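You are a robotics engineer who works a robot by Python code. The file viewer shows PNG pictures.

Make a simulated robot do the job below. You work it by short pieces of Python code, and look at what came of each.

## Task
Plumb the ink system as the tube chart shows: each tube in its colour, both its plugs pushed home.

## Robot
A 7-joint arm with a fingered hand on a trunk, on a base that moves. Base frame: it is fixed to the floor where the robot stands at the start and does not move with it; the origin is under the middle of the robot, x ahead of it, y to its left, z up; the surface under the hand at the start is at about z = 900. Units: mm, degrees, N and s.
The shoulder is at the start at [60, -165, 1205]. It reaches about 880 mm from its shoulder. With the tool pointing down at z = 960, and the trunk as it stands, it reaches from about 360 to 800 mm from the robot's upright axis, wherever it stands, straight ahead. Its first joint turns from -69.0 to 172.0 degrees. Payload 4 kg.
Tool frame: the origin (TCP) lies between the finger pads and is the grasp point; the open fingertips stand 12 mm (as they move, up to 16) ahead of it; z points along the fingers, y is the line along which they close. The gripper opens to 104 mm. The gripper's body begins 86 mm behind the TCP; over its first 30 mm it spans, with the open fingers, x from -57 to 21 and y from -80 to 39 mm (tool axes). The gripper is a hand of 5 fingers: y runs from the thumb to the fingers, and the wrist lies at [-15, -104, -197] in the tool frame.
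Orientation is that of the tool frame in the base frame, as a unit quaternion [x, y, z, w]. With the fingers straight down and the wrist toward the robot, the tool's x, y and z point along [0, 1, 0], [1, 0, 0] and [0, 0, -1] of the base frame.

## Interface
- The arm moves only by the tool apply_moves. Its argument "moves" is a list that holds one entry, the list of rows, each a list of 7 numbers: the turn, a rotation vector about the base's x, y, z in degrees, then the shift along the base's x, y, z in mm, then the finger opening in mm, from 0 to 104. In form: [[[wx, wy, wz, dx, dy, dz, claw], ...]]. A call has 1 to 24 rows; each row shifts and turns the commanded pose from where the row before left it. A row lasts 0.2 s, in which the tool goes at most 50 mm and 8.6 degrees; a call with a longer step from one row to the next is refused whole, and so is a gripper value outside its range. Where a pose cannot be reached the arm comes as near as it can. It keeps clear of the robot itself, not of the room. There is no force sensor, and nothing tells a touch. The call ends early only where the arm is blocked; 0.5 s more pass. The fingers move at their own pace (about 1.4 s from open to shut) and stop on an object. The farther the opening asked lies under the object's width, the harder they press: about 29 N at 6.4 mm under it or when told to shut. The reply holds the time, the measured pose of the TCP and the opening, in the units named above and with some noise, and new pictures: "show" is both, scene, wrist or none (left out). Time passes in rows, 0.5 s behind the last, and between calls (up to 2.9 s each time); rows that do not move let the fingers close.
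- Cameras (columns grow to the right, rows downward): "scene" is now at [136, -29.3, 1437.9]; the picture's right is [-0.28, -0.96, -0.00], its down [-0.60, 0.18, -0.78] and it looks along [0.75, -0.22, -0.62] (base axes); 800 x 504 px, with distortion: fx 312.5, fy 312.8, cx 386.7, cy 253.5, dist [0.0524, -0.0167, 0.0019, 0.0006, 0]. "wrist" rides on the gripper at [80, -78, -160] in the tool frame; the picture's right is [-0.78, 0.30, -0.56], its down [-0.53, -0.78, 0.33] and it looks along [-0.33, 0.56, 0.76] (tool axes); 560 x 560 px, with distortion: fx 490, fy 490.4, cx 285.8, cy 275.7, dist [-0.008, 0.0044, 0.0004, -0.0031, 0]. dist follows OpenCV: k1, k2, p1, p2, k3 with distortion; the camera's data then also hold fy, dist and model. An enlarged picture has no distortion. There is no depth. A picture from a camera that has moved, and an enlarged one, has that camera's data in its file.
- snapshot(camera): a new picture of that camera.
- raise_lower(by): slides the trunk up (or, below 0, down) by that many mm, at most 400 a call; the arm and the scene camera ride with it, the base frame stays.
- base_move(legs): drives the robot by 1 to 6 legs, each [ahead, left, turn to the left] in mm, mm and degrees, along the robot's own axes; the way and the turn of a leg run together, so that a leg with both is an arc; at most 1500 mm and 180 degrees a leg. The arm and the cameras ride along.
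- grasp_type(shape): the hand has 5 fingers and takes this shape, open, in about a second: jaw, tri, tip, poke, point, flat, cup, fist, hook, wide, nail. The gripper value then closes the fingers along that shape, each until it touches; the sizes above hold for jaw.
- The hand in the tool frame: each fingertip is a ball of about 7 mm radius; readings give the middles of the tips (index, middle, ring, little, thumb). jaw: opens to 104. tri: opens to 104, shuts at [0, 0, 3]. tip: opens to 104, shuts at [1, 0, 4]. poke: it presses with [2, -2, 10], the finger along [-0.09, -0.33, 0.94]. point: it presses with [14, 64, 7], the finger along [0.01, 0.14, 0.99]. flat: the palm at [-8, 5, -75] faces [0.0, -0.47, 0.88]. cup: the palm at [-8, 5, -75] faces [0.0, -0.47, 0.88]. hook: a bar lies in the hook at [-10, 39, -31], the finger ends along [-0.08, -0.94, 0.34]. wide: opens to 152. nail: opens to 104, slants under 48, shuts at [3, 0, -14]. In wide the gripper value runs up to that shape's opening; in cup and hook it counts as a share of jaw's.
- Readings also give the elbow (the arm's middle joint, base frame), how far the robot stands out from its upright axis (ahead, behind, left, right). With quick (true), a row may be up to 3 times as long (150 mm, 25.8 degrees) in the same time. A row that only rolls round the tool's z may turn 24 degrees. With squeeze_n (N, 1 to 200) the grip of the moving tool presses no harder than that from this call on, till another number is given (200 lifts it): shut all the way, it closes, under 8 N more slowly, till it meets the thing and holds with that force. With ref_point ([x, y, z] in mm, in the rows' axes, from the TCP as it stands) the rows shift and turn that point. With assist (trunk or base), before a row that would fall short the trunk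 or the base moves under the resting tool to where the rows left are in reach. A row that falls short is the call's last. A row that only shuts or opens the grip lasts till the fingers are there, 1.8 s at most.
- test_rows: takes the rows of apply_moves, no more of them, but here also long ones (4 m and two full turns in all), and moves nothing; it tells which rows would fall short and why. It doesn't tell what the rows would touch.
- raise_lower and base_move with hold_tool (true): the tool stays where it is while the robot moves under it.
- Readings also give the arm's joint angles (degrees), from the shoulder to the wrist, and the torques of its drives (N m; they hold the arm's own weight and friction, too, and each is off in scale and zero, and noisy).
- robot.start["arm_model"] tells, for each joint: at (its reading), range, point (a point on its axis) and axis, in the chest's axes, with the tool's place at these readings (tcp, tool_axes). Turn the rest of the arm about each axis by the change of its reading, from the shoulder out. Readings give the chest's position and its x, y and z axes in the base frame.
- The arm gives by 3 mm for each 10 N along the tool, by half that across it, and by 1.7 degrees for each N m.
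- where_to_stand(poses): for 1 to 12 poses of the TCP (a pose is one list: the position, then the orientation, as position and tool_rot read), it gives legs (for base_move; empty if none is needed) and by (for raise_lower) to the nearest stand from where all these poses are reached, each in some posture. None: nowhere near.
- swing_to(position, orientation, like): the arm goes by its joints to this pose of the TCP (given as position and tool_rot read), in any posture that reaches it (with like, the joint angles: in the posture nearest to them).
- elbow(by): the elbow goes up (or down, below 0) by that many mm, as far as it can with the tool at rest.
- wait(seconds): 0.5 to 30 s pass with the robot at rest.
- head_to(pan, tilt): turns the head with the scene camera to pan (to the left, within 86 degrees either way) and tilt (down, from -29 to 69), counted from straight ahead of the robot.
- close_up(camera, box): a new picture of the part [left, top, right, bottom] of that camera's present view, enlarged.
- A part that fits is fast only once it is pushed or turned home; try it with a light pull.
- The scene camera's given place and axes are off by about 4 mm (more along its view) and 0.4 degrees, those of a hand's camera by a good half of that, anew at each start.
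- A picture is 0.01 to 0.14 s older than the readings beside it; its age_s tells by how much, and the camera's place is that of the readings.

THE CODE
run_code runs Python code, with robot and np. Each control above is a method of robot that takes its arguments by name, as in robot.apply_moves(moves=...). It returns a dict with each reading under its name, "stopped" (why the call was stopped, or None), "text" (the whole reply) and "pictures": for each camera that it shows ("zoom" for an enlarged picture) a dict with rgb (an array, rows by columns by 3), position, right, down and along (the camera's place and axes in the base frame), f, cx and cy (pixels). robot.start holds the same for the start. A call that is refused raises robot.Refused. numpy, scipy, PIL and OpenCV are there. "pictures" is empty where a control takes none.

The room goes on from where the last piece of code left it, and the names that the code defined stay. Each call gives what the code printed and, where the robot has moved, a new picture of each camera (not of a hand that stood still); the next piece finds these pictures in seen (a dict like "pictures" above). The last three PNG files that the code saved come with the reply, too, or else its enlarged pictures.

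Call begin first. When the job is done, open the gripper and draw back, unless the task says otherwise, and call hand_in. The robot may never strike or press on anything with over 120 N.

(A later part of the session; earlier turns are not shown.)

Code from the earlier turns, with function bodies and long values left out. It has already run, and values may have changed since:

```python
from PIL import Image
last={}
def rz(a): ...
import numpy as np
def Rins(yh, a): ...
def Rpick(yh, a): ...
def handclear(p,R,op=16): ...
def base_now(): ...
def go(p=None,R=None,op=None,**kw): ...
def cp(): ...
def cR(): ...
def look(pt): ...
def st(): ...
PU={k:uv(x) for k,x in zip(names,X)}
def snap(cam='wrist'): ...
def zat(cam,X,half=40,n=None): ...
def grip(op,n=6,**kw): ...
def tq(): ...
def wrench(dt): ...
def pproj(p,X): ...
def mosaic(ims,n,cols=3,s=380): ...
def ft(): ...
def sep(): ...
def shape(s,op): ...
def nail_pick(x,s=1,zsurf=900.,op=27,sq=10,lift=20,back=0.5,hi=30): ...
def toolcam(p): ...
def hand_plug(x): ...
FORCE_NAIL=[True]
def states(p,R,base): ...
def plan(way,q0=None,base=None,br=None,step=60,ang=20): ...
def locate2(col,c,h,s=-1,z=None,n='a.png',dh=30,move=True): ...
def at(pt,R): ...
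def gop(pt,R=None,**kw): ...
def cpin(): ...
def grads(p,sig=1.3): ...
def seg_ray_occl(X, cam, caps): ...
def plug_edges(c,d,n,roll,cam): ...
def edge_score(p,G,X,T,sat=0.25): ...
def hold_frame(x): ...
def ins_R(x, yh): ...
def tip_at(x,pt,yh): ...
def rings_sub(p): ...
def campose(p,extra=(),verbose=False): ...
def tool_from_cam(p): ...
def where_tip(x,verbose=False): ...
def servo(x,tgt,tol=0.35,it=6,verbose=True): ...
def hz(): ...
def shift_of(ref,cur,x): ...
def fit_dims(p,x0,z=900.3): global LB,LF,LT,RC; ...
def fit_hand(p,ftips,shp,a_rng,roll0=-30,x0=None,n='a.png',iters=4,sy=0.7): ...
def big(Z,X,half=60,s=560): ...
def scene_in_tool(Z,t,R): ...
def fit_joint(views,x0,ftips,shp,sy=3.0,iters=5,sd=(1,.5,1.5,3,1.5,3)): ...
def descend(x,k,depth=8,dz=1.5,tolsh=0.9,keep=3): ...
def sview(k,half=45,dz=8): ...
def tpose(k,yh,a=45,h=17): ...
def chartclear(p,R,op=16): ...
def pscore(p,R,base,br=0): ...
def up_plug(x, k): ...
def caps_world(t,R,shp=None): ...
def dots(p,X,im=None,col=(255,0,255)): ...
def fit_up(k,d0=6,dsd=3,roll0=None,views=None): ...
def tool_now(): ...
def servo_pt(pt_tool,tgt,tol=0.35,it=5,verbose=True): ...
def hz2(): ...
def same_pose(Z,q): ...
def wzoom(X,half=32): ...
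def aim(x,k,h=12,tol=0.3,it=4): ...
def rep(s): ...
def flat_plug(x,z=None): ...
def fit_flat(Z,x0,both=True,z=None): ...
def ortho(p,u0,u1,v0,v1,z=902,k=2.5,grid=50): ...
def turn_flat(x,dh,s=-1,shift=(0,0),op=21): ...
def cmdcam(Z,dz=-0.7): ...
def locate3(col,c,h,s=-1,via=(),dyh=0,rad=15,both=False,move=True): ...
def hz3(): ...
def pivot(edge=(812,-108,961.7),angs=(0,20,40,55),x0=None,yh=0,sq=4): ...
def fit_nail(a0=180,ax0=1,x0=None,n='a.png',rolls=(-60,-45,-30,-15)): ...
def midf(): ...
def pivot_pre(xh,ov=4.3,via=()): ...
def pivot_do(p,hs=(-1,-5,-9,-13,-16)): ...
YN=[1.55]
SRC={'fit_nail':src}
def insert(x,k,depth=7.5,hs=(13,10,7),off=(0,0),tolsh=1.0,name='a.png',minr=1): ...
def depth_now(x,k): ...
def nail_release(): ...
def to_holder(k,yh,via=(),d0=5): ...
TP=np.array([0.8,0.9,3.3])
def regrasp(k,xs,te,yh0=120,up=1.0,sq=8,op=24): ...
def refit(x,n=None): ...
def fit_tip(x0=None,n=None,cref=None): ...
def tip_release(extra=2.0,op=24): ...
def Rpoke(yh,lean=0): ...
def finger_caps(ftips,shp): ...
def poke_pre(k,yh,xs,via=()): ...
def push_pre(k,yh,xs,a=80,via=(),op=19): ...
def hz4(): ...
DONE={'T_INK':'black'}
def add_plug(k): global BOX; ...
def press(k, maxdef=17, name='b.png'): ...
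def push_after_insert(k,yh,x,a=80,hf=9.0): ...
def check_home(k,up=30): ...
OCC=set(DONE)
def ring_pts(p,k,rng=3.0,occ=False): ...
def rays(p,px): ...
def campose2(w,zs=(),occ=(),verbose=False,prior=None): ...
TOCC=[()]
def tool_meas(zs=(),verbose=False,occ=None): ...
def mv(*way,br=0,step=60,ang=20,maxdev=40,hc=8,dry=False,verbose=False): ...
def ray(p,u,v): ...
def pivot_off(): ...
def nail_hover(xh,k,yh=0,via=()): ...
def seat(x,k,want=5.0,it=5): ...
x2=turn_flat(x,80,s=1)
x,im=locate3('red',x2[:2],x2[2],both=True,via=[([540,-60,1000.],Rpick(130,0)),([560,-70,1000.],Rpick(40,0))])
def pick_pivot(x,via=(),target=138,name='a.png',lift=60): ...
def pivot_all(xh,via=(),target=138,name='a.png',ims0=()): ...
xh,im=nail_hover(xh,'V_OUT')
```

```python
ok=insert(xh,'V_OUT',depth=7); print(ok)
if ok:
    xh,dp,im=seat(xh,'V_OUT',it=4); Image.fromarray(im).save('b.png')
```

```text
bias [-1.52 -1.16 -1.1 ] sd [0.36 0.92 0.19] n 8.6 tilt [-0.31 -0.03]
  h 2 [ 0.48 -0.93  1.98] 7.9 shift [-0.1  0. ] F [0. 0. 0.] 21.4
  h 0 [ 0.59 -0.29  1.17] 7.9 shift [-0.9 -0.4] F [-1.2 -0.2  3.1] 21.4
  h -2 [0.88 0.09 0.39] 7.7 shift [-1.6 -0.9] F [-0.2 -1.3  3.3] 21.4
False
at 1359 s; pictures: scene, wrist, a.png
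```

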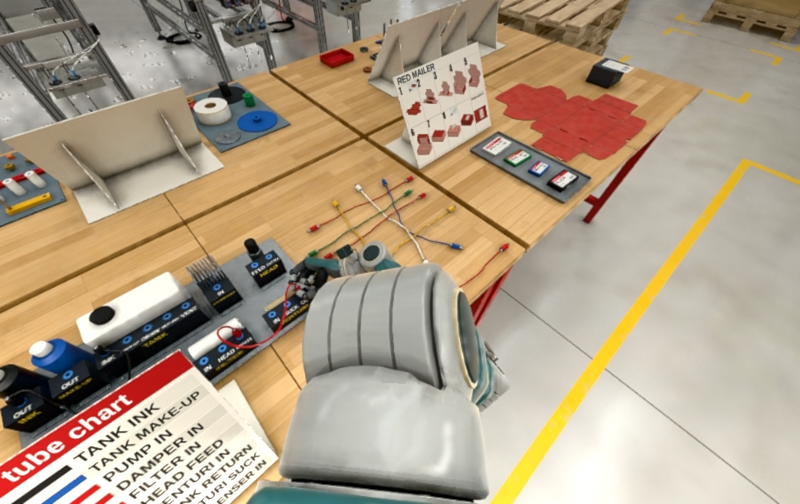

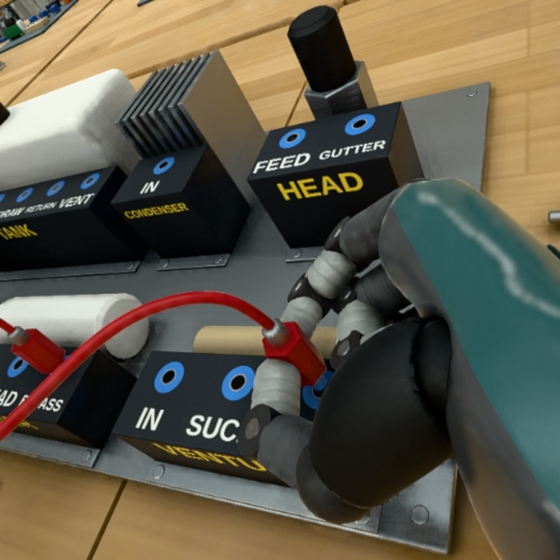

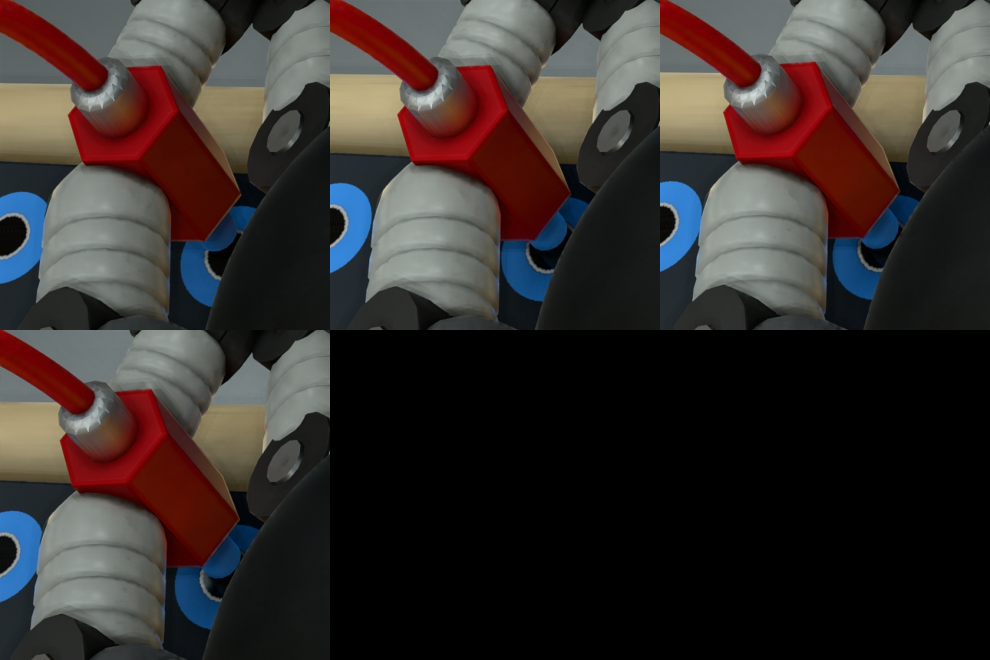

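```python
CREF=[None]
def fitx(x):
    return fit_nail(x0=x,n=None) if last['shape']=='nail' else fit_tip(x,cref=CREF[0])
def fix_by_contact(x,k):
    x,im=fitx(x); t,Rm,n,q=tool_meas(occ=(k,)); tip=t+Rm@hold_frame(x)[0]; r_=tip-q['position']; r_/=np.linalg.norm(r_); s=np.clip((PU[k][2]-0.3-tip[2])/r_[2],-3.5,3.5); rt=Rm.T@r_
    print('  contact: tip',tip-PU[k],'s %.1f'%s,'->',tip+s*r_-PU[k]); x=x.copy(); x[:3]+=s*rt
    if last['shape']=='nail': YN[0]+=s*rt[1]
    else: CREF[0]=(TP if CREF[0] is None else CREF[0])+s*rt
    return x
def insert_retry(x,k,yh,depth=7,tries=2,name='a.png'):
    for i in range(tries):
        if insert(x,k,depth=depth,name=name): return x,True
        x=fix_by_contact(x,k); go(cp()+[0,0,9],step=3); x,im=fitx(x); p,R=tip_at(x,PU[k]+[0,0,13],yh); go(p,R,step=5)
    return x,False
xh=fix_by_contact(xh,'V_OUT'); go(cp()+[0,0,9],step=3); xh,im=fitx(xh); p,R=tip_at(xh,PU['V_OUT']+[0,0,13],0); go(p,R,step=5)
xh,ok=insert_retry(xh,'V_OUT',0,tries=1); print(ok)
if ok:
    xh,dp,im=seat(xh,'V_OUT',it=4); Image.fromarray(im).save('b.png')
```

```text
nail fit [  2.17  -0.57 -15.44 154.78   0.34 -33.47] [(70, 155), (69, 154), (68, 154)] lat 1.4 ax 1.1 sep 21.4
  contact: tip [ 0.59 -1.03  1.9 ] s 2.7 -> [ 1.61  0.15 -0.3 ]
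nail fit [  0.05   0.64 -13.09 152.84   0.96 -35.38] [(61, 153), (61, 153), (61, 153)] lat 0.3 ax 4.0 sep 21.4
 bias [-1.61 -1.21 -1.23] sd [0.45 0.25 0.23] n 9.2 tilt [-0.52 -0.08]
  h 2 [0.02 0.77 3.06] 8.1 shift [0. 0.] F [0. 0. 0.] 19.9
  h 0 [-0.07  0.75  0.67] 7.8 shift [0. 0.] F [-1.7 -0.6  1.4] 19.9
  h -2 [-0.13  0.67 -1.63] 7.8 shift [-0.3  0.4] F [-2.1 -0.2  2.1] 19.9
  h -4 [-0.24  0.61 -2.67] 7.8 shift [-0.3  0.3] F [-1.8 -0.   2.5] 19.9
  h -6.0 [-0.63  1.3  -4.8 ] 7.9 shift [-1.2  0.4] F [-1.9 -0.5  5.2] 19.9
  h -7 [ 0.18  0.76 -4.93] 7.9 shift [-0.7 -0.2] F [-1.6  0.9  3.9] 19.9
True
nail fit [  0.15   0.62 -12.51 155.9    1.31 -33.83] [(59, 156), (57, 156), (57, 156)] lat -0.3 ax 4.3 sep 19.9
  tip [ 0.29  0.09 -5.06] depth 4.7 tilt [ 0.02 -3.23] slip 0.0 defl 0.8 7.5
nail fit [ -0.3    0.78 -12.55 154.7    2.43 -33.  ] [(53, 155), (53, 155), (53, 155)] lat 0.7 ax 4.7 sep 19.9
  tip [ 0.32 -0.64 -6.63] depth 7.0 tilt [ 1.2  -1.98] slip -0.4 defl 1.2 8.1
at 1367 s; pictures: scene, wrist, a.png, b.png
```

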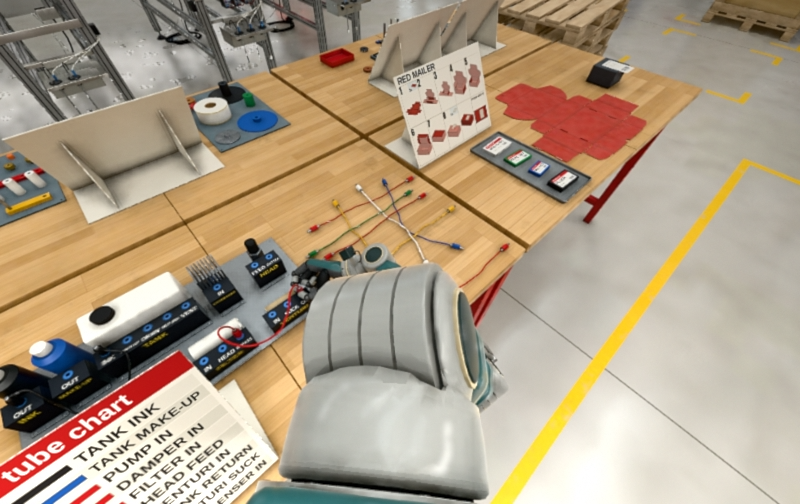

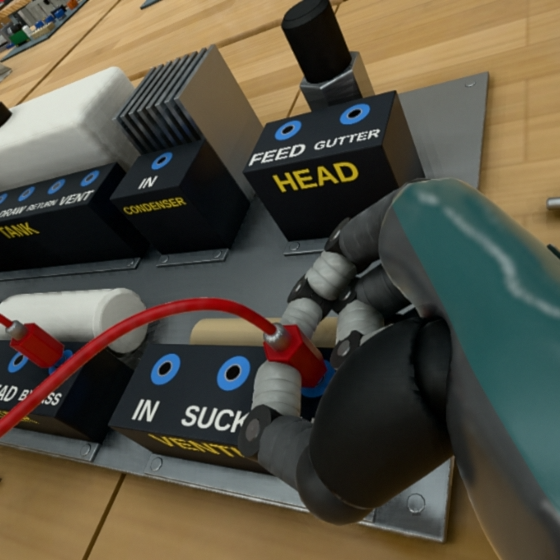

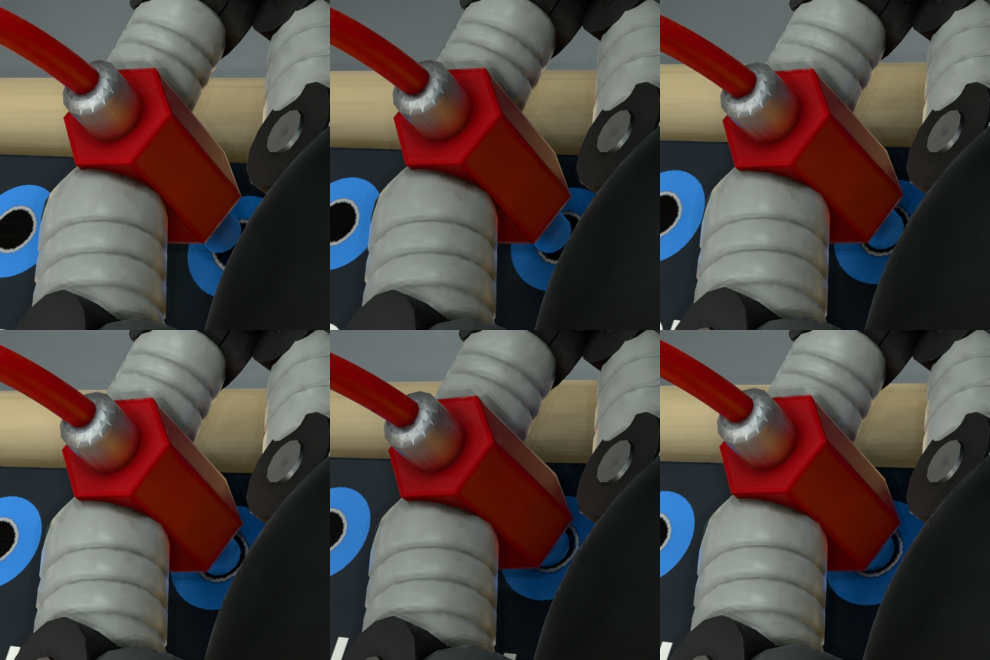

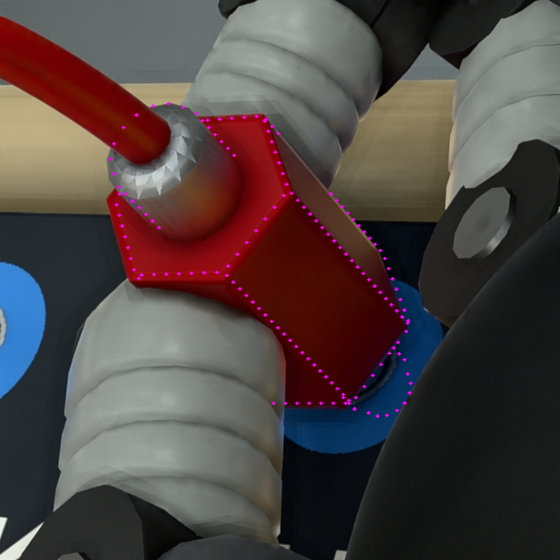

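```python
SRC['fit_nail']=SRC['fit_nail'].replace("mid=(f[0]+f[4])/2+[0,YN[0],0]","mid=np.array([2.8,YN[0],-14.3])"); exec(SRC['fit_nail']); YN[0]=0.2
def midf(): return np.array([2.8,0.2,-14.3])
nail_release()
def to_holder(k,yh,via=(),d0=5.5,back=50):
    shape('tip',30); FORCE_NAIL[0]=False; CREF[0]=None
    p,R=tpose(k,yh,60,h=17); p=p-R[:,2]*back+rz(yh+90)@[8,0,0]; mv(*via,(p+[0,0,35]+rz(yh+90)@[15,0,0],R)); go(p,R,step=10)
    x,te,im=fit_up(k,d0=d0); return x,te,im
xs,te,im=to_holder('V_OUT',120,via=[([670,-170,1050.],Rpick(30,0)),([640,-150,1060.],Rins(100,65))]); Image.fromarray(im).save('a.png'); st()
```

```text
plan n 10 cost 48 dev 1 clear 68 minjm 25 qend [ -35.   26.   56.  109.   89.  -90. -117.]
standing V_OUT [ 0.02  0.27  5.36  3.04 -0.65 24.1 ] [68, 67, 65, 63] rings 3.1 tool err [-0.01  0.61 -2.54]
t 1388.9 p [ 652.85 -108.34 1000.  ] cmd [ 653.41 -110.13 1001.26] op 31.7 J [ -34.   26.   51.  104.   87.  -87. -120.] el [ 313. -275. 1157.] base [ 157.   28.   43. 1411.]
at 1389 s; pictures: scene, wrist, a.png
```

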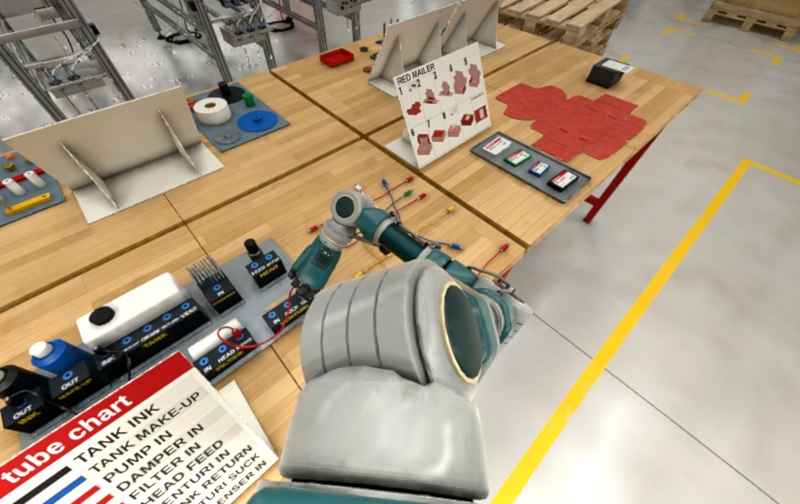

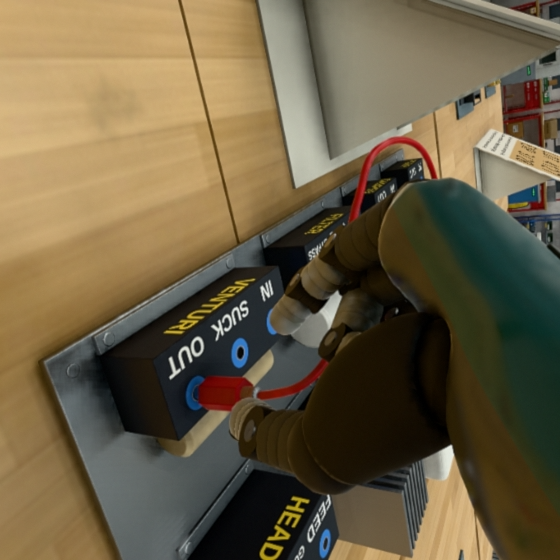

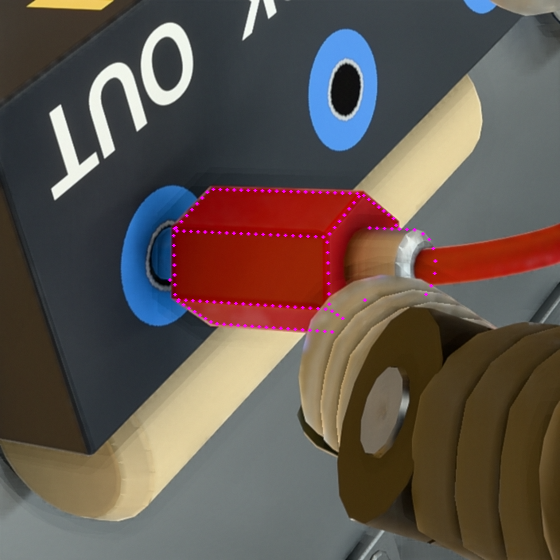

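```python
def regrasp(k,xs,te,yh0=120,up=1.0,sq=8,op=24):
    yh=-xs[5]+30; yh+=60*np.round((yh0-yh)/60); R=Rins(yh,60); c,d,n_=up_plug(xs,k); c=c-d*up; B=[te]; TOCC[0]=(k,); CREF[0]=None
    grip(op,4)
    for h in (30,18,8):
        go(c-R[:,2]*h-R@TP-np.mean(B,0),R,step=7); t,Rm,n,q=tool_meas()
        if n>=0.7: B.append(t+Rm@TP-(cp()+R@TP))
    b=np.mean(B[1:] if len(B)>2 else B,0); go(c-R@TP-b,R,step=4); i0=hz2()['rgb']
    x2,te2,_=fit_up(k,d0=xs[2],dsd=1,roll0=xs[5]); c2,d2,_=up_plug(x2,k); t,Rm,n,q=tool_meas(); e=(c2-d2*up)-(t+Rm@TP); print(' off',e)
    if abs(x2[2]-xs[2])>2.5: Image.fromarray(i0).save('a.png'); raise RuntimeError('plug moved')
    if np.linalg.norm(e[:2])>1.3: go(cp()+[*(0.8*e[:2]),0]); i0=hz2()['rgb']
    grip(17,4); grip(0,8,squeeze_n=5); s0=sep(); grip(0,4,squeeze_n=sq); i1=hz2()['rgb']
    go(cp()+[0,0,8],step=2); go(cp()+[0,0,12],step=4); print(' yh',round(yh),'b',b,len(B),'sep',round(s0,1),round(sep(),1),last['opening']); TOCC[0]=()
    xh,im=fit_tip(); t,Rm,n,q=tool_meas(); tip,d=hold_frame(xh); print(' out',t+Rm@tip-PU[k],np.degrees((Rm@d)[:2]),n); return xh,[i0,i1,im]
xh,ims=regrasp('V_OUT',xs,te); mosaic(ims,'a.png')
```

```text
standing V_OUT [-0.   -0.14  5.4  -0.31  2.73 28.8 ] [88, 88, 88, 86] rings 1.2 tool err [ 0.51 -0.64 -0.54]
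 off [ 1.92  0.47 -1.24]
 yh 126 b [ 1.49  1.24 -1.63] 4 sep 23.8 23.8 4.8
tip fit [ 1.4  -0.06  5.41 60.9   1.78 33.3 ] [(73, 61), (73, 61), (73, 61), (72, 62), (72, 60)] ax 2.1 sep 23.8
 out [ 1.39 -0.77 14.21] [-0.25  1.82] 3.7
at 1406 s; pictures: scene, wrist, a.png
```

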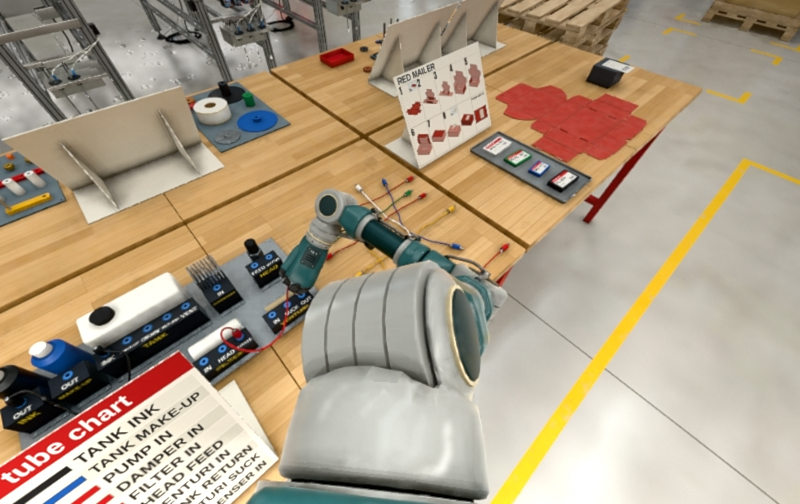

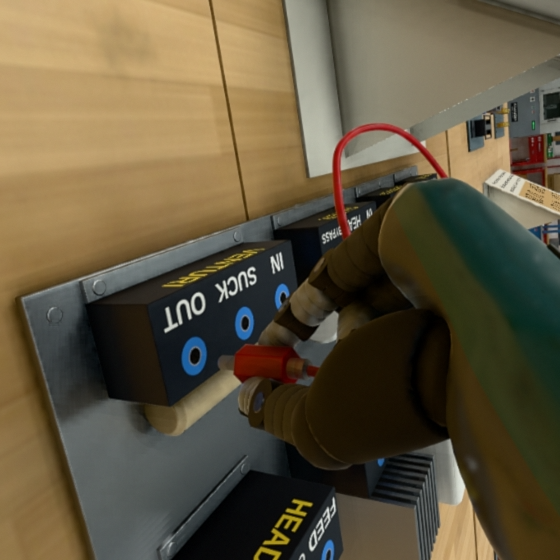

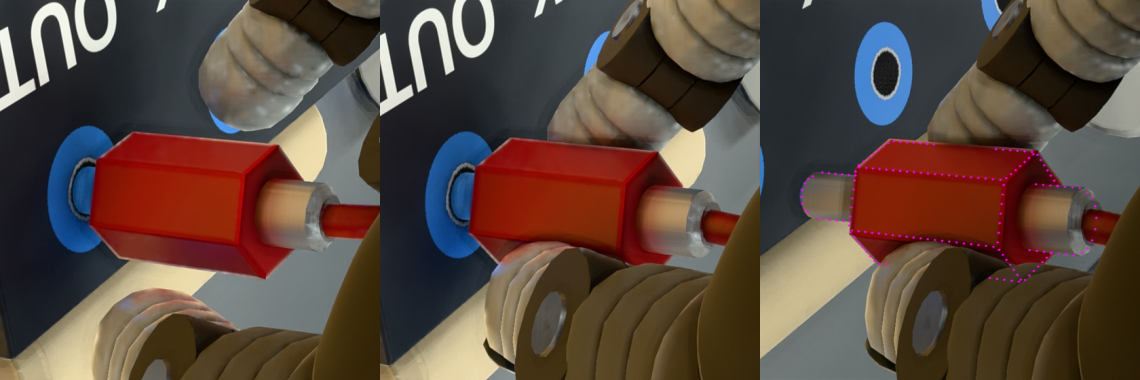

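```python
def tip_hover(xh,k,yh,via=(),dry=False):
    p,R=tip_at(xh,PU[k]+[0,0,16],yh); print(' score',round(pscore(p,R,base_now())),'clear',handclear(p-[0,0,23],R,13).min().round(1))
    W=[(np.array(w[:3],float),ins_R(xh,w[3])) for w in via]; mv(*W,(p+[0,0,35],R),dry=dry,verbose=dry)
    if dry: return
    go(p+[0,0,4],R,step=8); xh,im=fitx(xh); p,R=tip_at(xh,PU[k]+[0,0,15],yh); go(p,R,step=5); return xh,im
xh,im=tip_hover(xh,'D_IN',155,via=[(*(cp()+[0,0,60]),126),(705,0,1080,135),(710,140,1075,150),(705,250,1045,155)]); Image.fromarray(im).save('a.png'); st(); look([680,150,940])
```

```text
score 30 clear 4.5
plan n 10 cost 28 dev 1 clear 33 minjm 24 qend [  26.   39.  -24.   85.   85.  -77. -110.]
tip fit [ 1.33 -0.09  5.28 60.18 -2.04 32.4 ] [(76, 60), (69, 62), (69, 63)] ax 2.0 sep 23.8
t 1422.9 p [679.34 270.87 980.5 ] cmd [679.81 269.57 980.85] op 4.8 J [  24.   37.  -22.   79.   87.  -75. -117.] el [ 543. -105. 1165.] base [ 160.   28.   43. 1410.]
at 1424 s; pictures: scene, wrist, a.png
```

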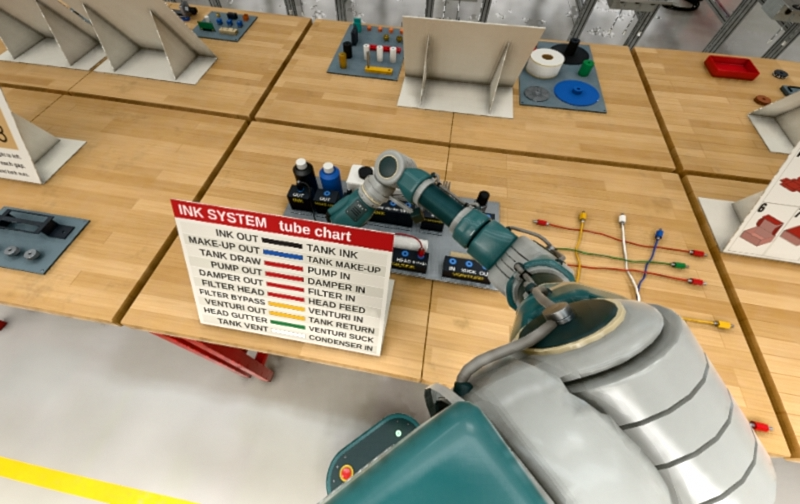

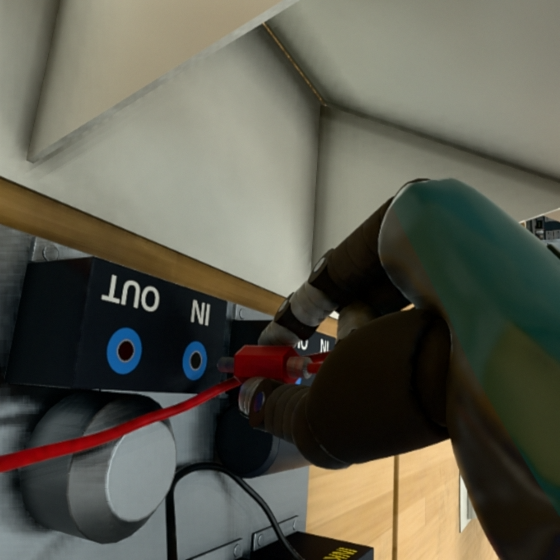

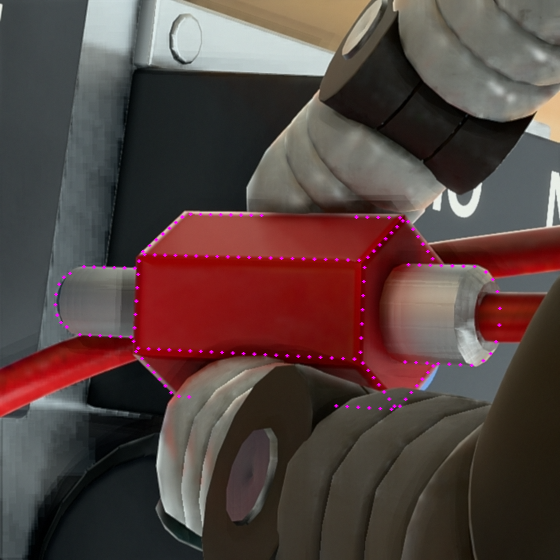

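```python
def finish(xh,k,yh,yh2=None,a=80,col='red'):
    xh,ok=insert_retry(xh,k,yh)
    if not ok: print('NOT IN'); return False
    xh,dp,im=seat(xh,k,want=4.3,it=3)
    if dp<3: Image.fromarray(im).save('b.png'); print('SHALLOW'); return False
    home=push_after_insert(k,yh if yh2 is None else yh2,xh,a=a); print('home',home)
    xs,te,im=check_home(k); Image.fromarray(im).save('c.png')
    if home and xs[2]>9.3: DONE[k]=col; OCC.add(k); add_plug(k); print('DONE',k); return True
    return False
print(handclear(*tpose('D_IN',152,80,27),8).min())
finish(xh,'D_IN',155,152)
```

```text
13.033787316105734
 bias [ 0.78 -0.32 -1.74] sd [0.11 0.19 0.22] n 2.3 tilt [ 0.04 -0.04]
  h 2 [-1.48 -0.42  2.15] 1.7 shift [0. 0.] F [0. 0. 0.] 23.8
  h 0 [-0.24 -0.61  0.36] 1.6 shift [0. 0.] F [-1.4 -3.5  2.6] 23.8
  h -2 [-0.23  0.58 -2.21] 1.6 shift [0.6 0.1] F [-3.7 -5.7  5.7] 22.6
  h -4 [ 0.26  0.76 -3.22] 1.7 shift [1.  0.3] F [-2.8 -2.7  5.1] 22.6
  h -6.0 [-0.22  0.99 -5.11] 1.7 shift [1.2 0.1] F [-0.3  0.3  3.8] 22.6
  h -7 [ 0.13  0.22 -6.24] 1.6 shift [1.  0.2] F [-3.1 -3.7  6. ] 22.6
tip fit [ 0.9  -0.04  4.49 61.79 -0.03 30.8 ] [(67, 62), (64, 59), (63, 60)] ax 1.1 sep 22.6
  tip [-0.35  1.11 -5.3 ] depth 4.5 tilt [-1.05  2.33] slip 0.0 defl -1.0 1.7
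 bias [ 1.83  0.06 -0.76] 2
 press sep 17.2 0.0 [[1.2, 5.5, 4.0], [-0.1, -11.7, 3.4]]
   -3 [-0.7  0.3 14.5] 1.6 defl 1.4 F 5.2 17.2
   -6 [-1.2  1.  13.3] 1.6 defl 3.2 F 5.8 18.0
   -9 [-1.5  1.4 12.6] 1.6 defl 5.5 F 8.9 15.8
   -11 [-1.4  1.5 11.9] 1.6 defl 6.9 F 11.0 15.8
   -13 [-1.5  1.3 11.7] 1.6 defl 8.7 F 12.0 15.8
   -15 [-1.6  0.2  8.8] 1.5 defl 7.8 F 12.1 15.8
   -17 [-2.1  0.4  8.5] 1.6 defl 9.4 F 8.2 16.9
   -19 [-2.2  0.4  8.3] 1.5 defl 11.2 F 15.2 16.9
home True
standing D_IN [ 0.18 -0.06 10.28 -1.53 -0.61 51.42] [62, 62, 62, 58] rings 1.4 tool err [ 1.42 -1.11 -2.08]
DONE D_IN
at 1451 s; pictures: scene, wrist, a.png, b.png, c.png
```

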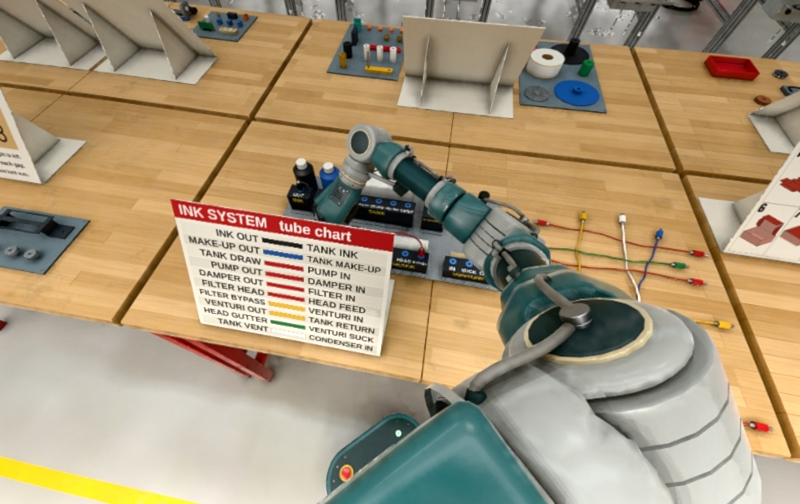

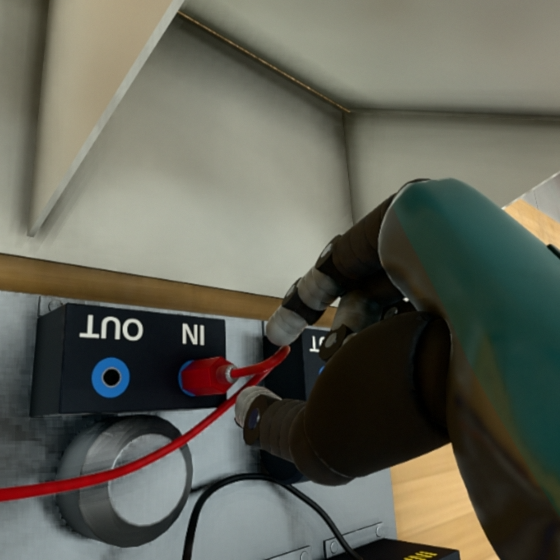

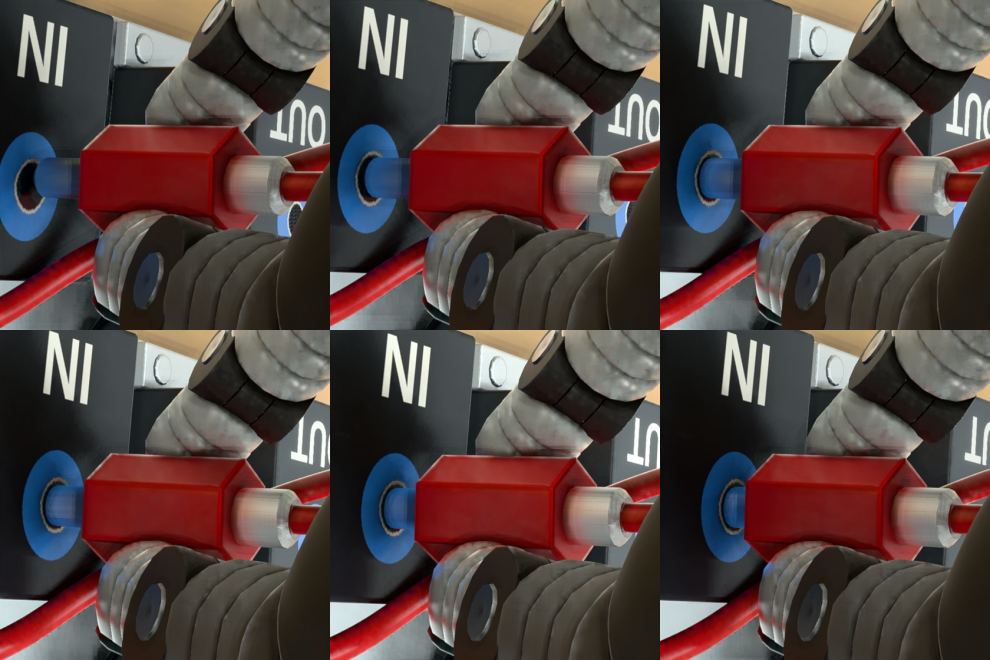

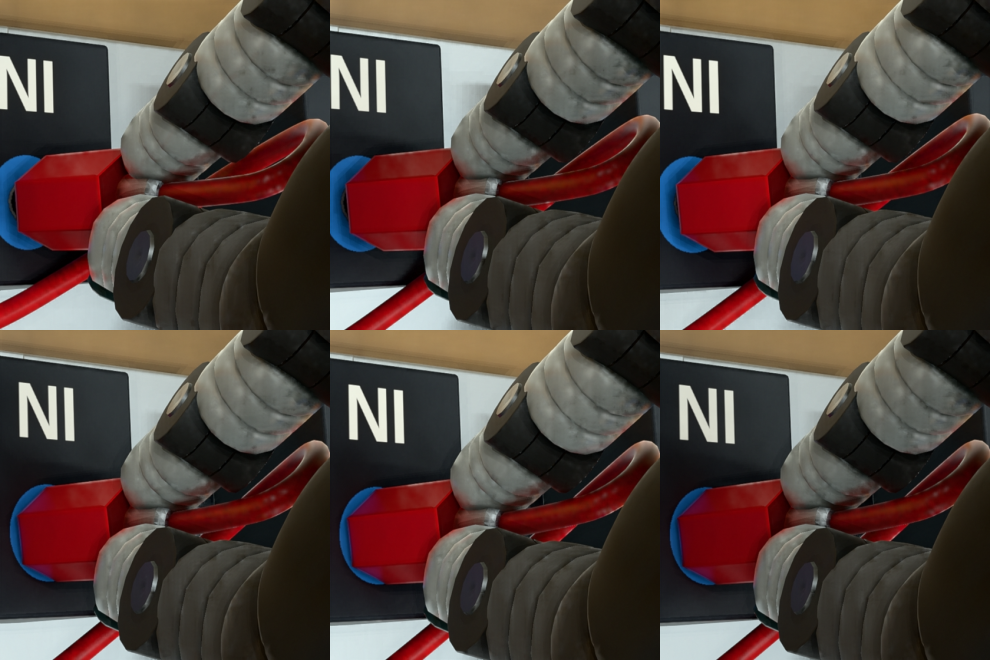

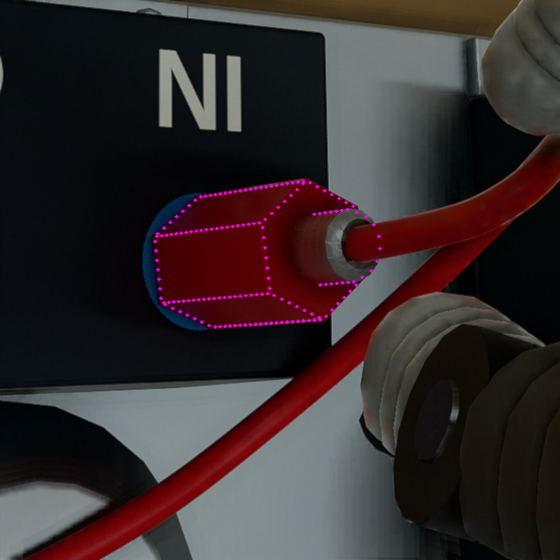

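```python
go(cp()+[5,-10,55],step=12)
xs,te,im=to_holder('F_BYP',120,via=[([700,150,1110.],Rins(140,65)),([660,40,1100.],Rins(120,60))]); Image.fromarray(im).save('a.png'); st()
```

```text
plan n 7 cost 43 dev 3 clear 44 minjm 22 qend [-26.  28.  33. 120.  75. -77. -96.]
standing F_BYP [-0.15 -0.27  5.19 -1.73 -1.04 22.51] [70, 69, 69, 69] rings 4.4 tool err [ 0.79 -0.45 -0.27]
t 1464.1 p [ 653.31   50.08 1001.9 ] cmd [ 652.48   49.6  1001.26] op 29.9 J [-23.  28.  28. 114.  73. -74. -99.] el [ 356. -239. 1130.] base [ 157.   28.   43. 1410.]
at 1464 s; pictures: scene, wrist, a.png
```

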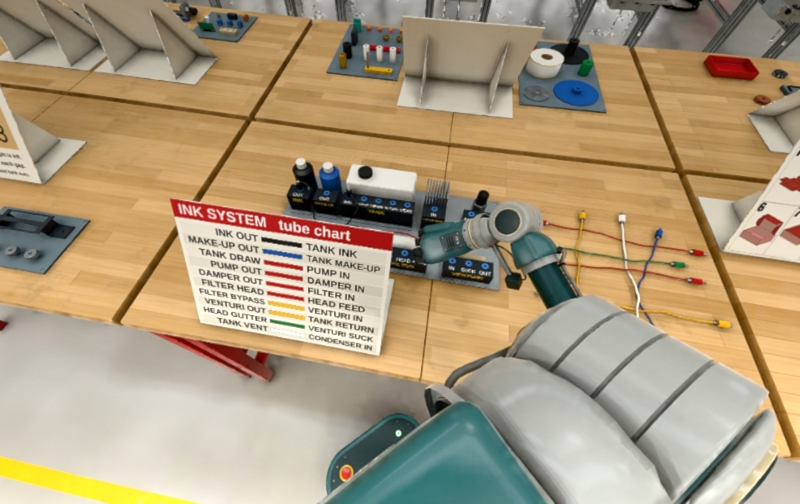

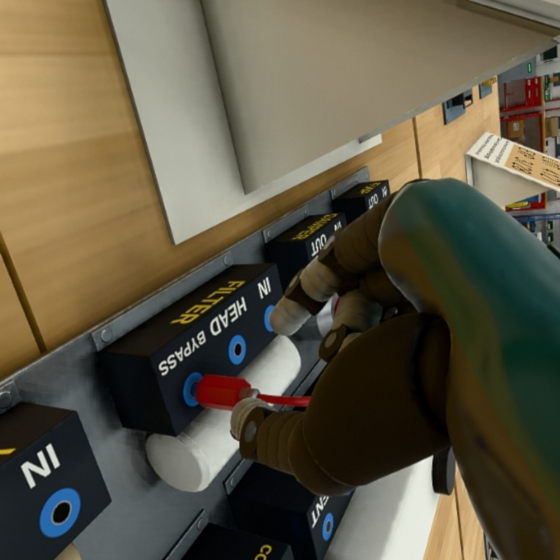

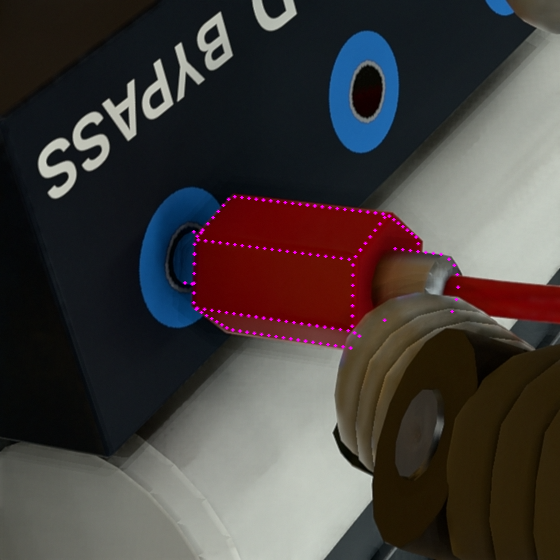

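```python
xh,ims=regrasp('F_BYP',xs,te); mosaic(ims,'b.png')
xh,im=tip_hover(xh,'P_OUT',158,via=[(*(cp()+[0,0,50]),127),(735,170,1050,140),(740,330,1050,150),(735,420,1040,155)]); Image.fromarray(im).save('a.png'); st()
```

```text
standing F_BYP [ 0.02 -0.12  5.34 -2.27 -0.64 23.25] [91, 91, 89, 88] rings 3.7 tool err [ 1.05 -1.16 -0.78]
 off [0.48 0.56 0.33]
 yh 127 b [ 1.35 -0.52 -0.4 ] 4 sep 24.9 24.4 8.1
tip fit [ 0.51  0.19  3.58 54.52 -2.25 36.04] [(82, 55), (78, 57), (76, 56), (75, 57), (72, 57)] ax 0.1 sep 24.4
 out [-0.06 -2.7  15.71] [-3.23 -5.23] 5.6
 score 26 clear 5.2
plan n 10 cost 56 dev 3 clear 36 minjm 35 qend [  48.   40.  -58.   70.  109.  -58. -121.]
tip fit [ 0.4  -0.21  3.88 55.4  -2.2  33.9 ] [(67, 55), (66, 55), (66, 55)] ax 0.3 sep 23.7
t 1489.9 p [677.41 364.49 978.9 ] cmd [678.89 364.04 979.04] op 5.0 J [  44.   37.  -54.   67.  105.  -59. -123.] el [ 586.  -47. 1215.] base [ 159.   29.   43. 1410.]
at 1490 s; pictures: scene, wrist, b.png, a.png
```

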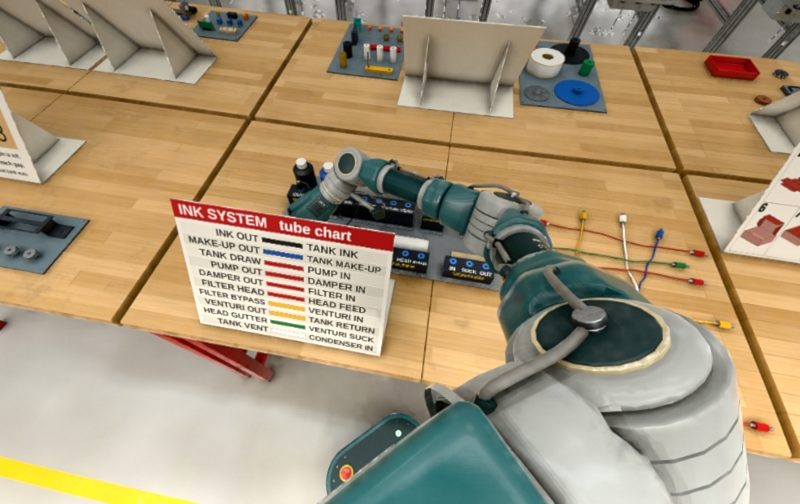

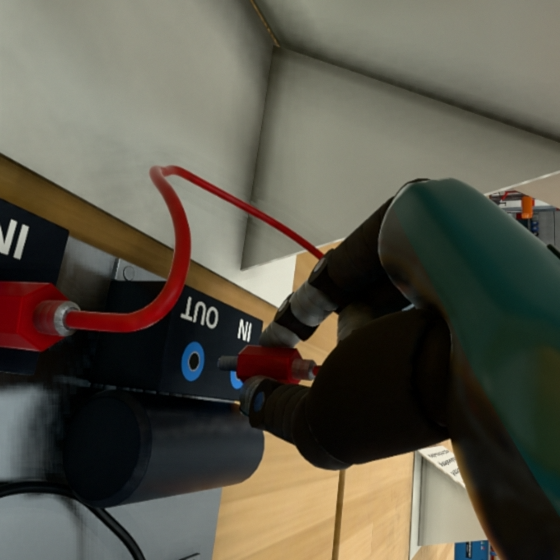

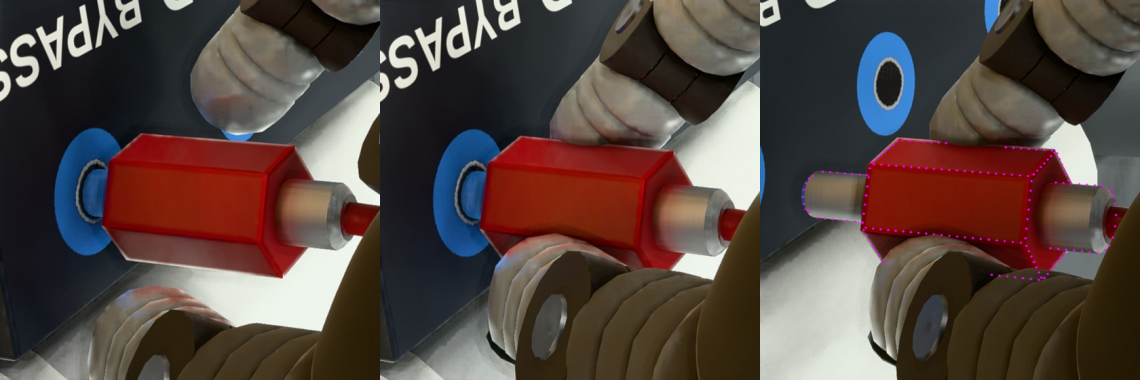

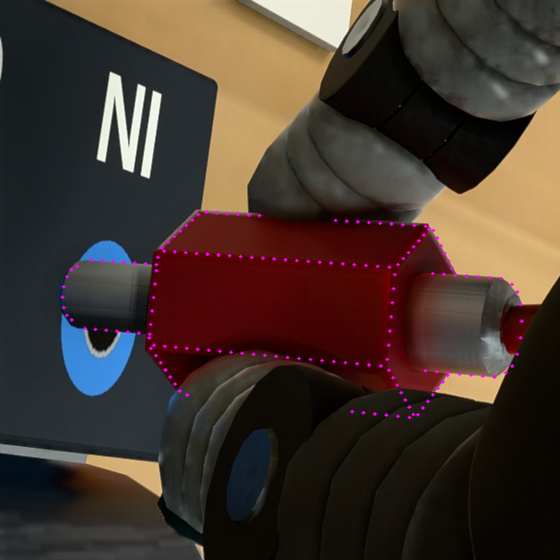

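```python
print(handclear(*tpose('P_OUT',150,80,27),8).min(),pscore(*tpose('P_OUT',150,80,27),base_now()))
finish(xh,'P_OUT',158,150)
```

```text
16.76206828905728 27.68218350954343
 bias [ 0.88 -0.62 -1.41] sd [0.29 0.17 0.3 ] n 1.0 tilt [ 0.14 -0.03]
  h 2 [-0.    1.27  2.91] 0.7 shift [0. 0.] F [0. 0. 0.] 23.7
  h 0 [-0.09 -0.65  0.74] 0.7 shift [0. 0.] F [ 0.4  1.2 -0.2] 23.7
  h -2 [-0.41  1.04 -1.67] 0.7 shift [ 0.8 -1.3] F [ 0.9 -1.2  2. ] 19.6
tip fit [ 0.55  0.59  3.25 55.74 -5.33 31.73] [(72, 56), (71, 56), (70, 56)] ax -0.2 sep 19.6
  contact: tip [-0.1   0.58 -1.18] s -1.7 -> [ 0.03 -0.85 -0.3 ]
tip fit [ 1.4   0.03  2.09 55.2  -4.55 32.09] [(76, 55), (76, 55), (74, 55)] ax 0.3 sep 20.2
 bias [ 1.29 -1.3  -1.02] sd [0.16 0.38 0.44] n 1.0 tilt [-0.1   0.05]
  h 2 [0.31 1.34 1.61] 0.7 shift [0. 0.] F [0. 0. 0.] 21.4
  h 0 [-0.8   1.    1.09] 0.7 shift [-0.1 -0.1] F [1.6 2.7 0.1] 21.7
  h -2 [-0.36  1.79  0.8 ] 0.7 shift [0.4 0.1] F [0.9 1.5 3.3] 21.7
  h -4 [ 0.02  2.89 -0.15] 0.7 shift [0.4 0.4] F [1.8 2.3 4.2] 19.5
  h -6.0 [-0.33  1.82 -3.92] 0.7 shift [0.1 1.2] F [ 4.5  6.5 -0.2] 19.0
  h -7 [-0.56  1.84 -4.18] 0.7 shift [-12.6 -13.2] F [1.7 1.4 4.4] 19.3
tip fit [ 1.57  0.89  1.63 51.69 -5.71 33.34] [(26, 52), (23, 51), (16, 56)] ax -0.1 sep 19.3
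  contact: tip [-1.58  0.33 -3.78] s -3.5 -> [-1.2  -2.67 -2.02]
tip fit [ 0.57 -0.12 -4.14 52.84 -6.66 31.67] [(76, 53), (38, 53), (35, 54)] ax -3.6 sep 21.1
NOT IN
at 1502 s; pictures: scene, wrist, a.png
```

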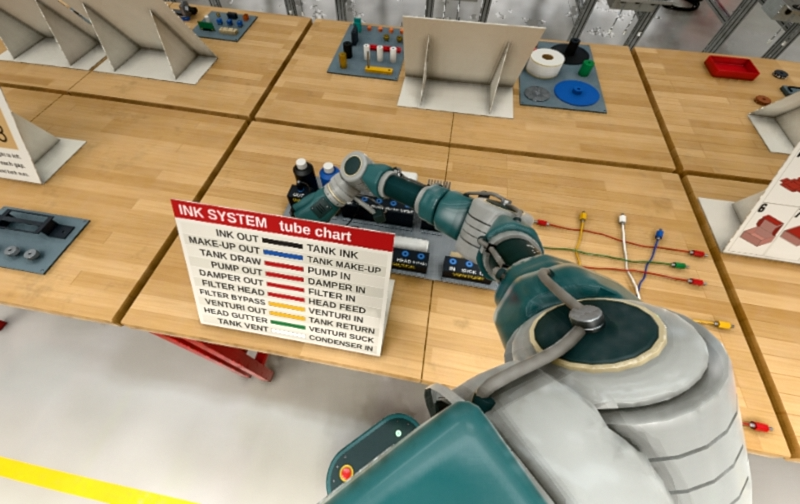

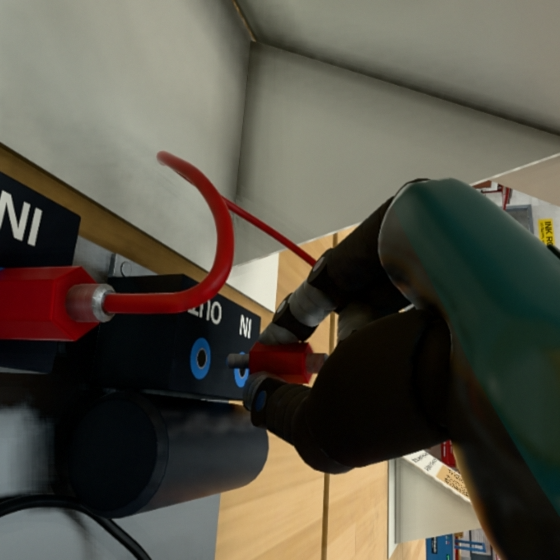

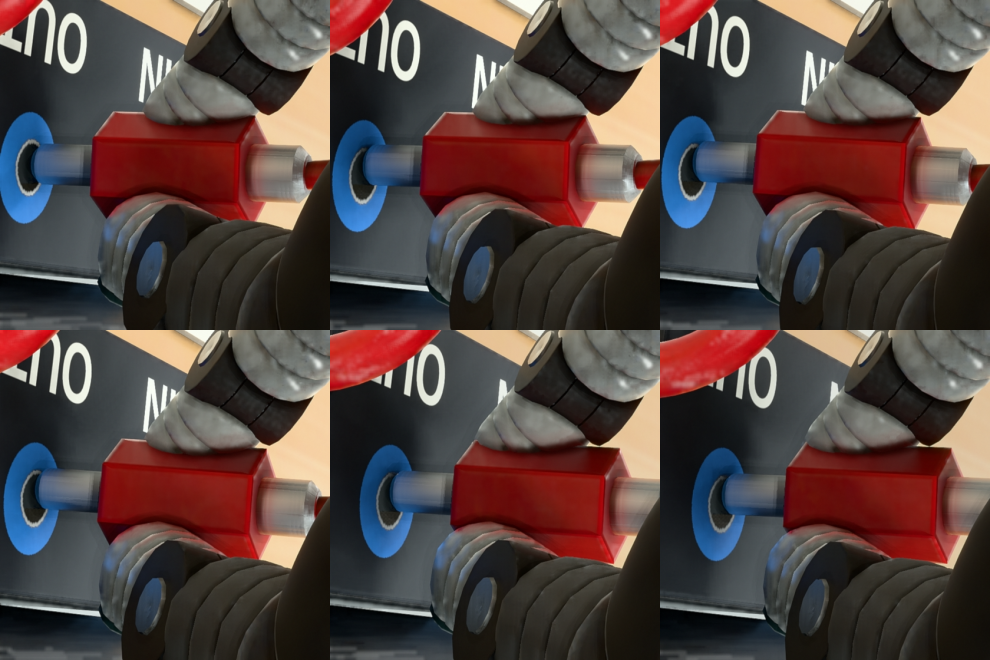

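```python
def insert(x,k,depth=7,hs=(13,10,7),off=(0,0),tolsh=1.3,name='a.png'):
    zf=hz3 if last['shape']=='nail' else hz2
    TOCC[0]=(); tip,d=hold_frame(x); B=[]; R=cR(); b=np.zeros(3)
    for h in hs:
        go(PU[k]+[0,0,h]-R@tip-b,step=6); t,Rm,n,q=tool_meas([zat('wrist',PU[k],22)])
        if n>=0.7: B.append(t+Rm@tip-(cp()+R@tip)); b=np.mean(B,0)
    assert len(B)>=2,'no rings'
    print(' bias',b,'sd',np.std(B,0),'n',n,'tilt',np.degrees((Rm@d)[:2]))
    TOCC[0]=(k,); ref=zf(); t0=tq(); ims=[ref['rgb']]; ok=True; F0=None; uu=pproj(toolcam(ref),np.array([tip,tip-d*20])); au=(uu[1]-uu[0])/np.linalg.norm(uu[1]-uu[0])
    for h in [2,0,-2,-4]+list(np.arange(-6,-depth+0.1,-2))+[-depth]:
        go(PU[k]+[*off,h]-R@tip-b,step=2); cur=zf(); sh=shift_of(ref,cur,x); t,Rm,n,q=tool_meas([cur]); F=wrench(tq()-t0); e=t+Rm@tip-PU[k]
        if h==2 and np.linalg.norm(e[:2]-off)>1.1 and n>=0.6:
            b=b+0.4*np.r_[e[:2]-off,0]; go(PU[k]+[*off,1.2]-R@tip-b,step=2)
        ims.append(cur['rgb'])
        if F0 is None: F0=F
        print('  h',h,e,n,'shift',sh.round(1),'F',(F-F0).round(1),round(sep(),1))
        if sh@au>tolsh+max(-h-1,0)*0.3 or np.linalg.norm(sh)>4 or (h==-4 and e[2]>-0.8): ok=False; break
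    if name: mosaic(ims[-6:],name,s=330)
    return ok
def finish(xh,k,yh,yh2=None,a=80,col='red',skip=False):
    if not skip:
        if not insert(xh,k): print('NOT IN'); return False
    xh,dp,im=seat(xh,k,want=4.3,it=3)
    if dp<3: Image.fromarray(im).save('b.png'); print('SHALLOW'); return False
    home=push_after_insert(k,yh if yh2 is None else yh2,xh,a=a); print('home',home)
    xs,te,im=check_home(k); Image.fromarray(im).save('c.png')
    if home and xs[2]>9.3: DONE[k]=col; OCC.add(k); add_plug(k); print('DONE',k); return True
    return False
CREF[0]=None
xh,im=fit_tip(x0=[-2,0.5,-0.5,53,-6,32]); xh,im=fit_tip(x0=xh,n='b.png'); print(ft())
p,R=tip_at(xh,PU['P_OUT']+[0,0,14],158); print(handclear(p-[0,0,21],R,11).min()); go(p,R,step=5); ok=insert(xh,'P_OUT',depth=6); print(ok)
```

```text
tip fit [-1.48  2.01 -0.2  51.77 -7.22 31.13] [(73, 52), (73, 53), (68, 54)] ax -4.3 sep 21.1
tip fit [-1.51  2.02  0.08 50.5  -8.23 31.91] [(72, 51), (72, 52), (68, 54)] ax -4.1 sep 21.1
[[2.6, 9.2, 4.2], [0.6, -11.9, 2.1]]
-0.3707746532455216
 bias [ 0.93 -0.34 -1.98] sd [0.54 0.39 0.7 ] n 1.4 tilt [ 0.06 -0.  ]
  h 2 [-0.09 -1.48  2.  ] 1.1 shift [0. 0.] F [0. 0. 0.] 21.1
  h 0 [-0.46  0.49  0.35] 1.1 shift [0. 0.] F [-0.4 -2.1  1.7] 21.1
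  h -2 [-0.78  1.16 -0.56] 1.1 shift [0.  0.2] F [-0.5 -3.9  3.8] 19.7
  h -4 [-0.12  0.36 -2.25] 1.2 shift [0.  0.4] F [-1.1 -4.3  4.1] 19.5
  h -6 [-0.33  0.06 -3.81] 1.1 shift [0.  0.4] F [ 0.1 -3.   5. ] 19.5
True
at 1508 s; pictures: scene, wrist, b.png, a.png
```

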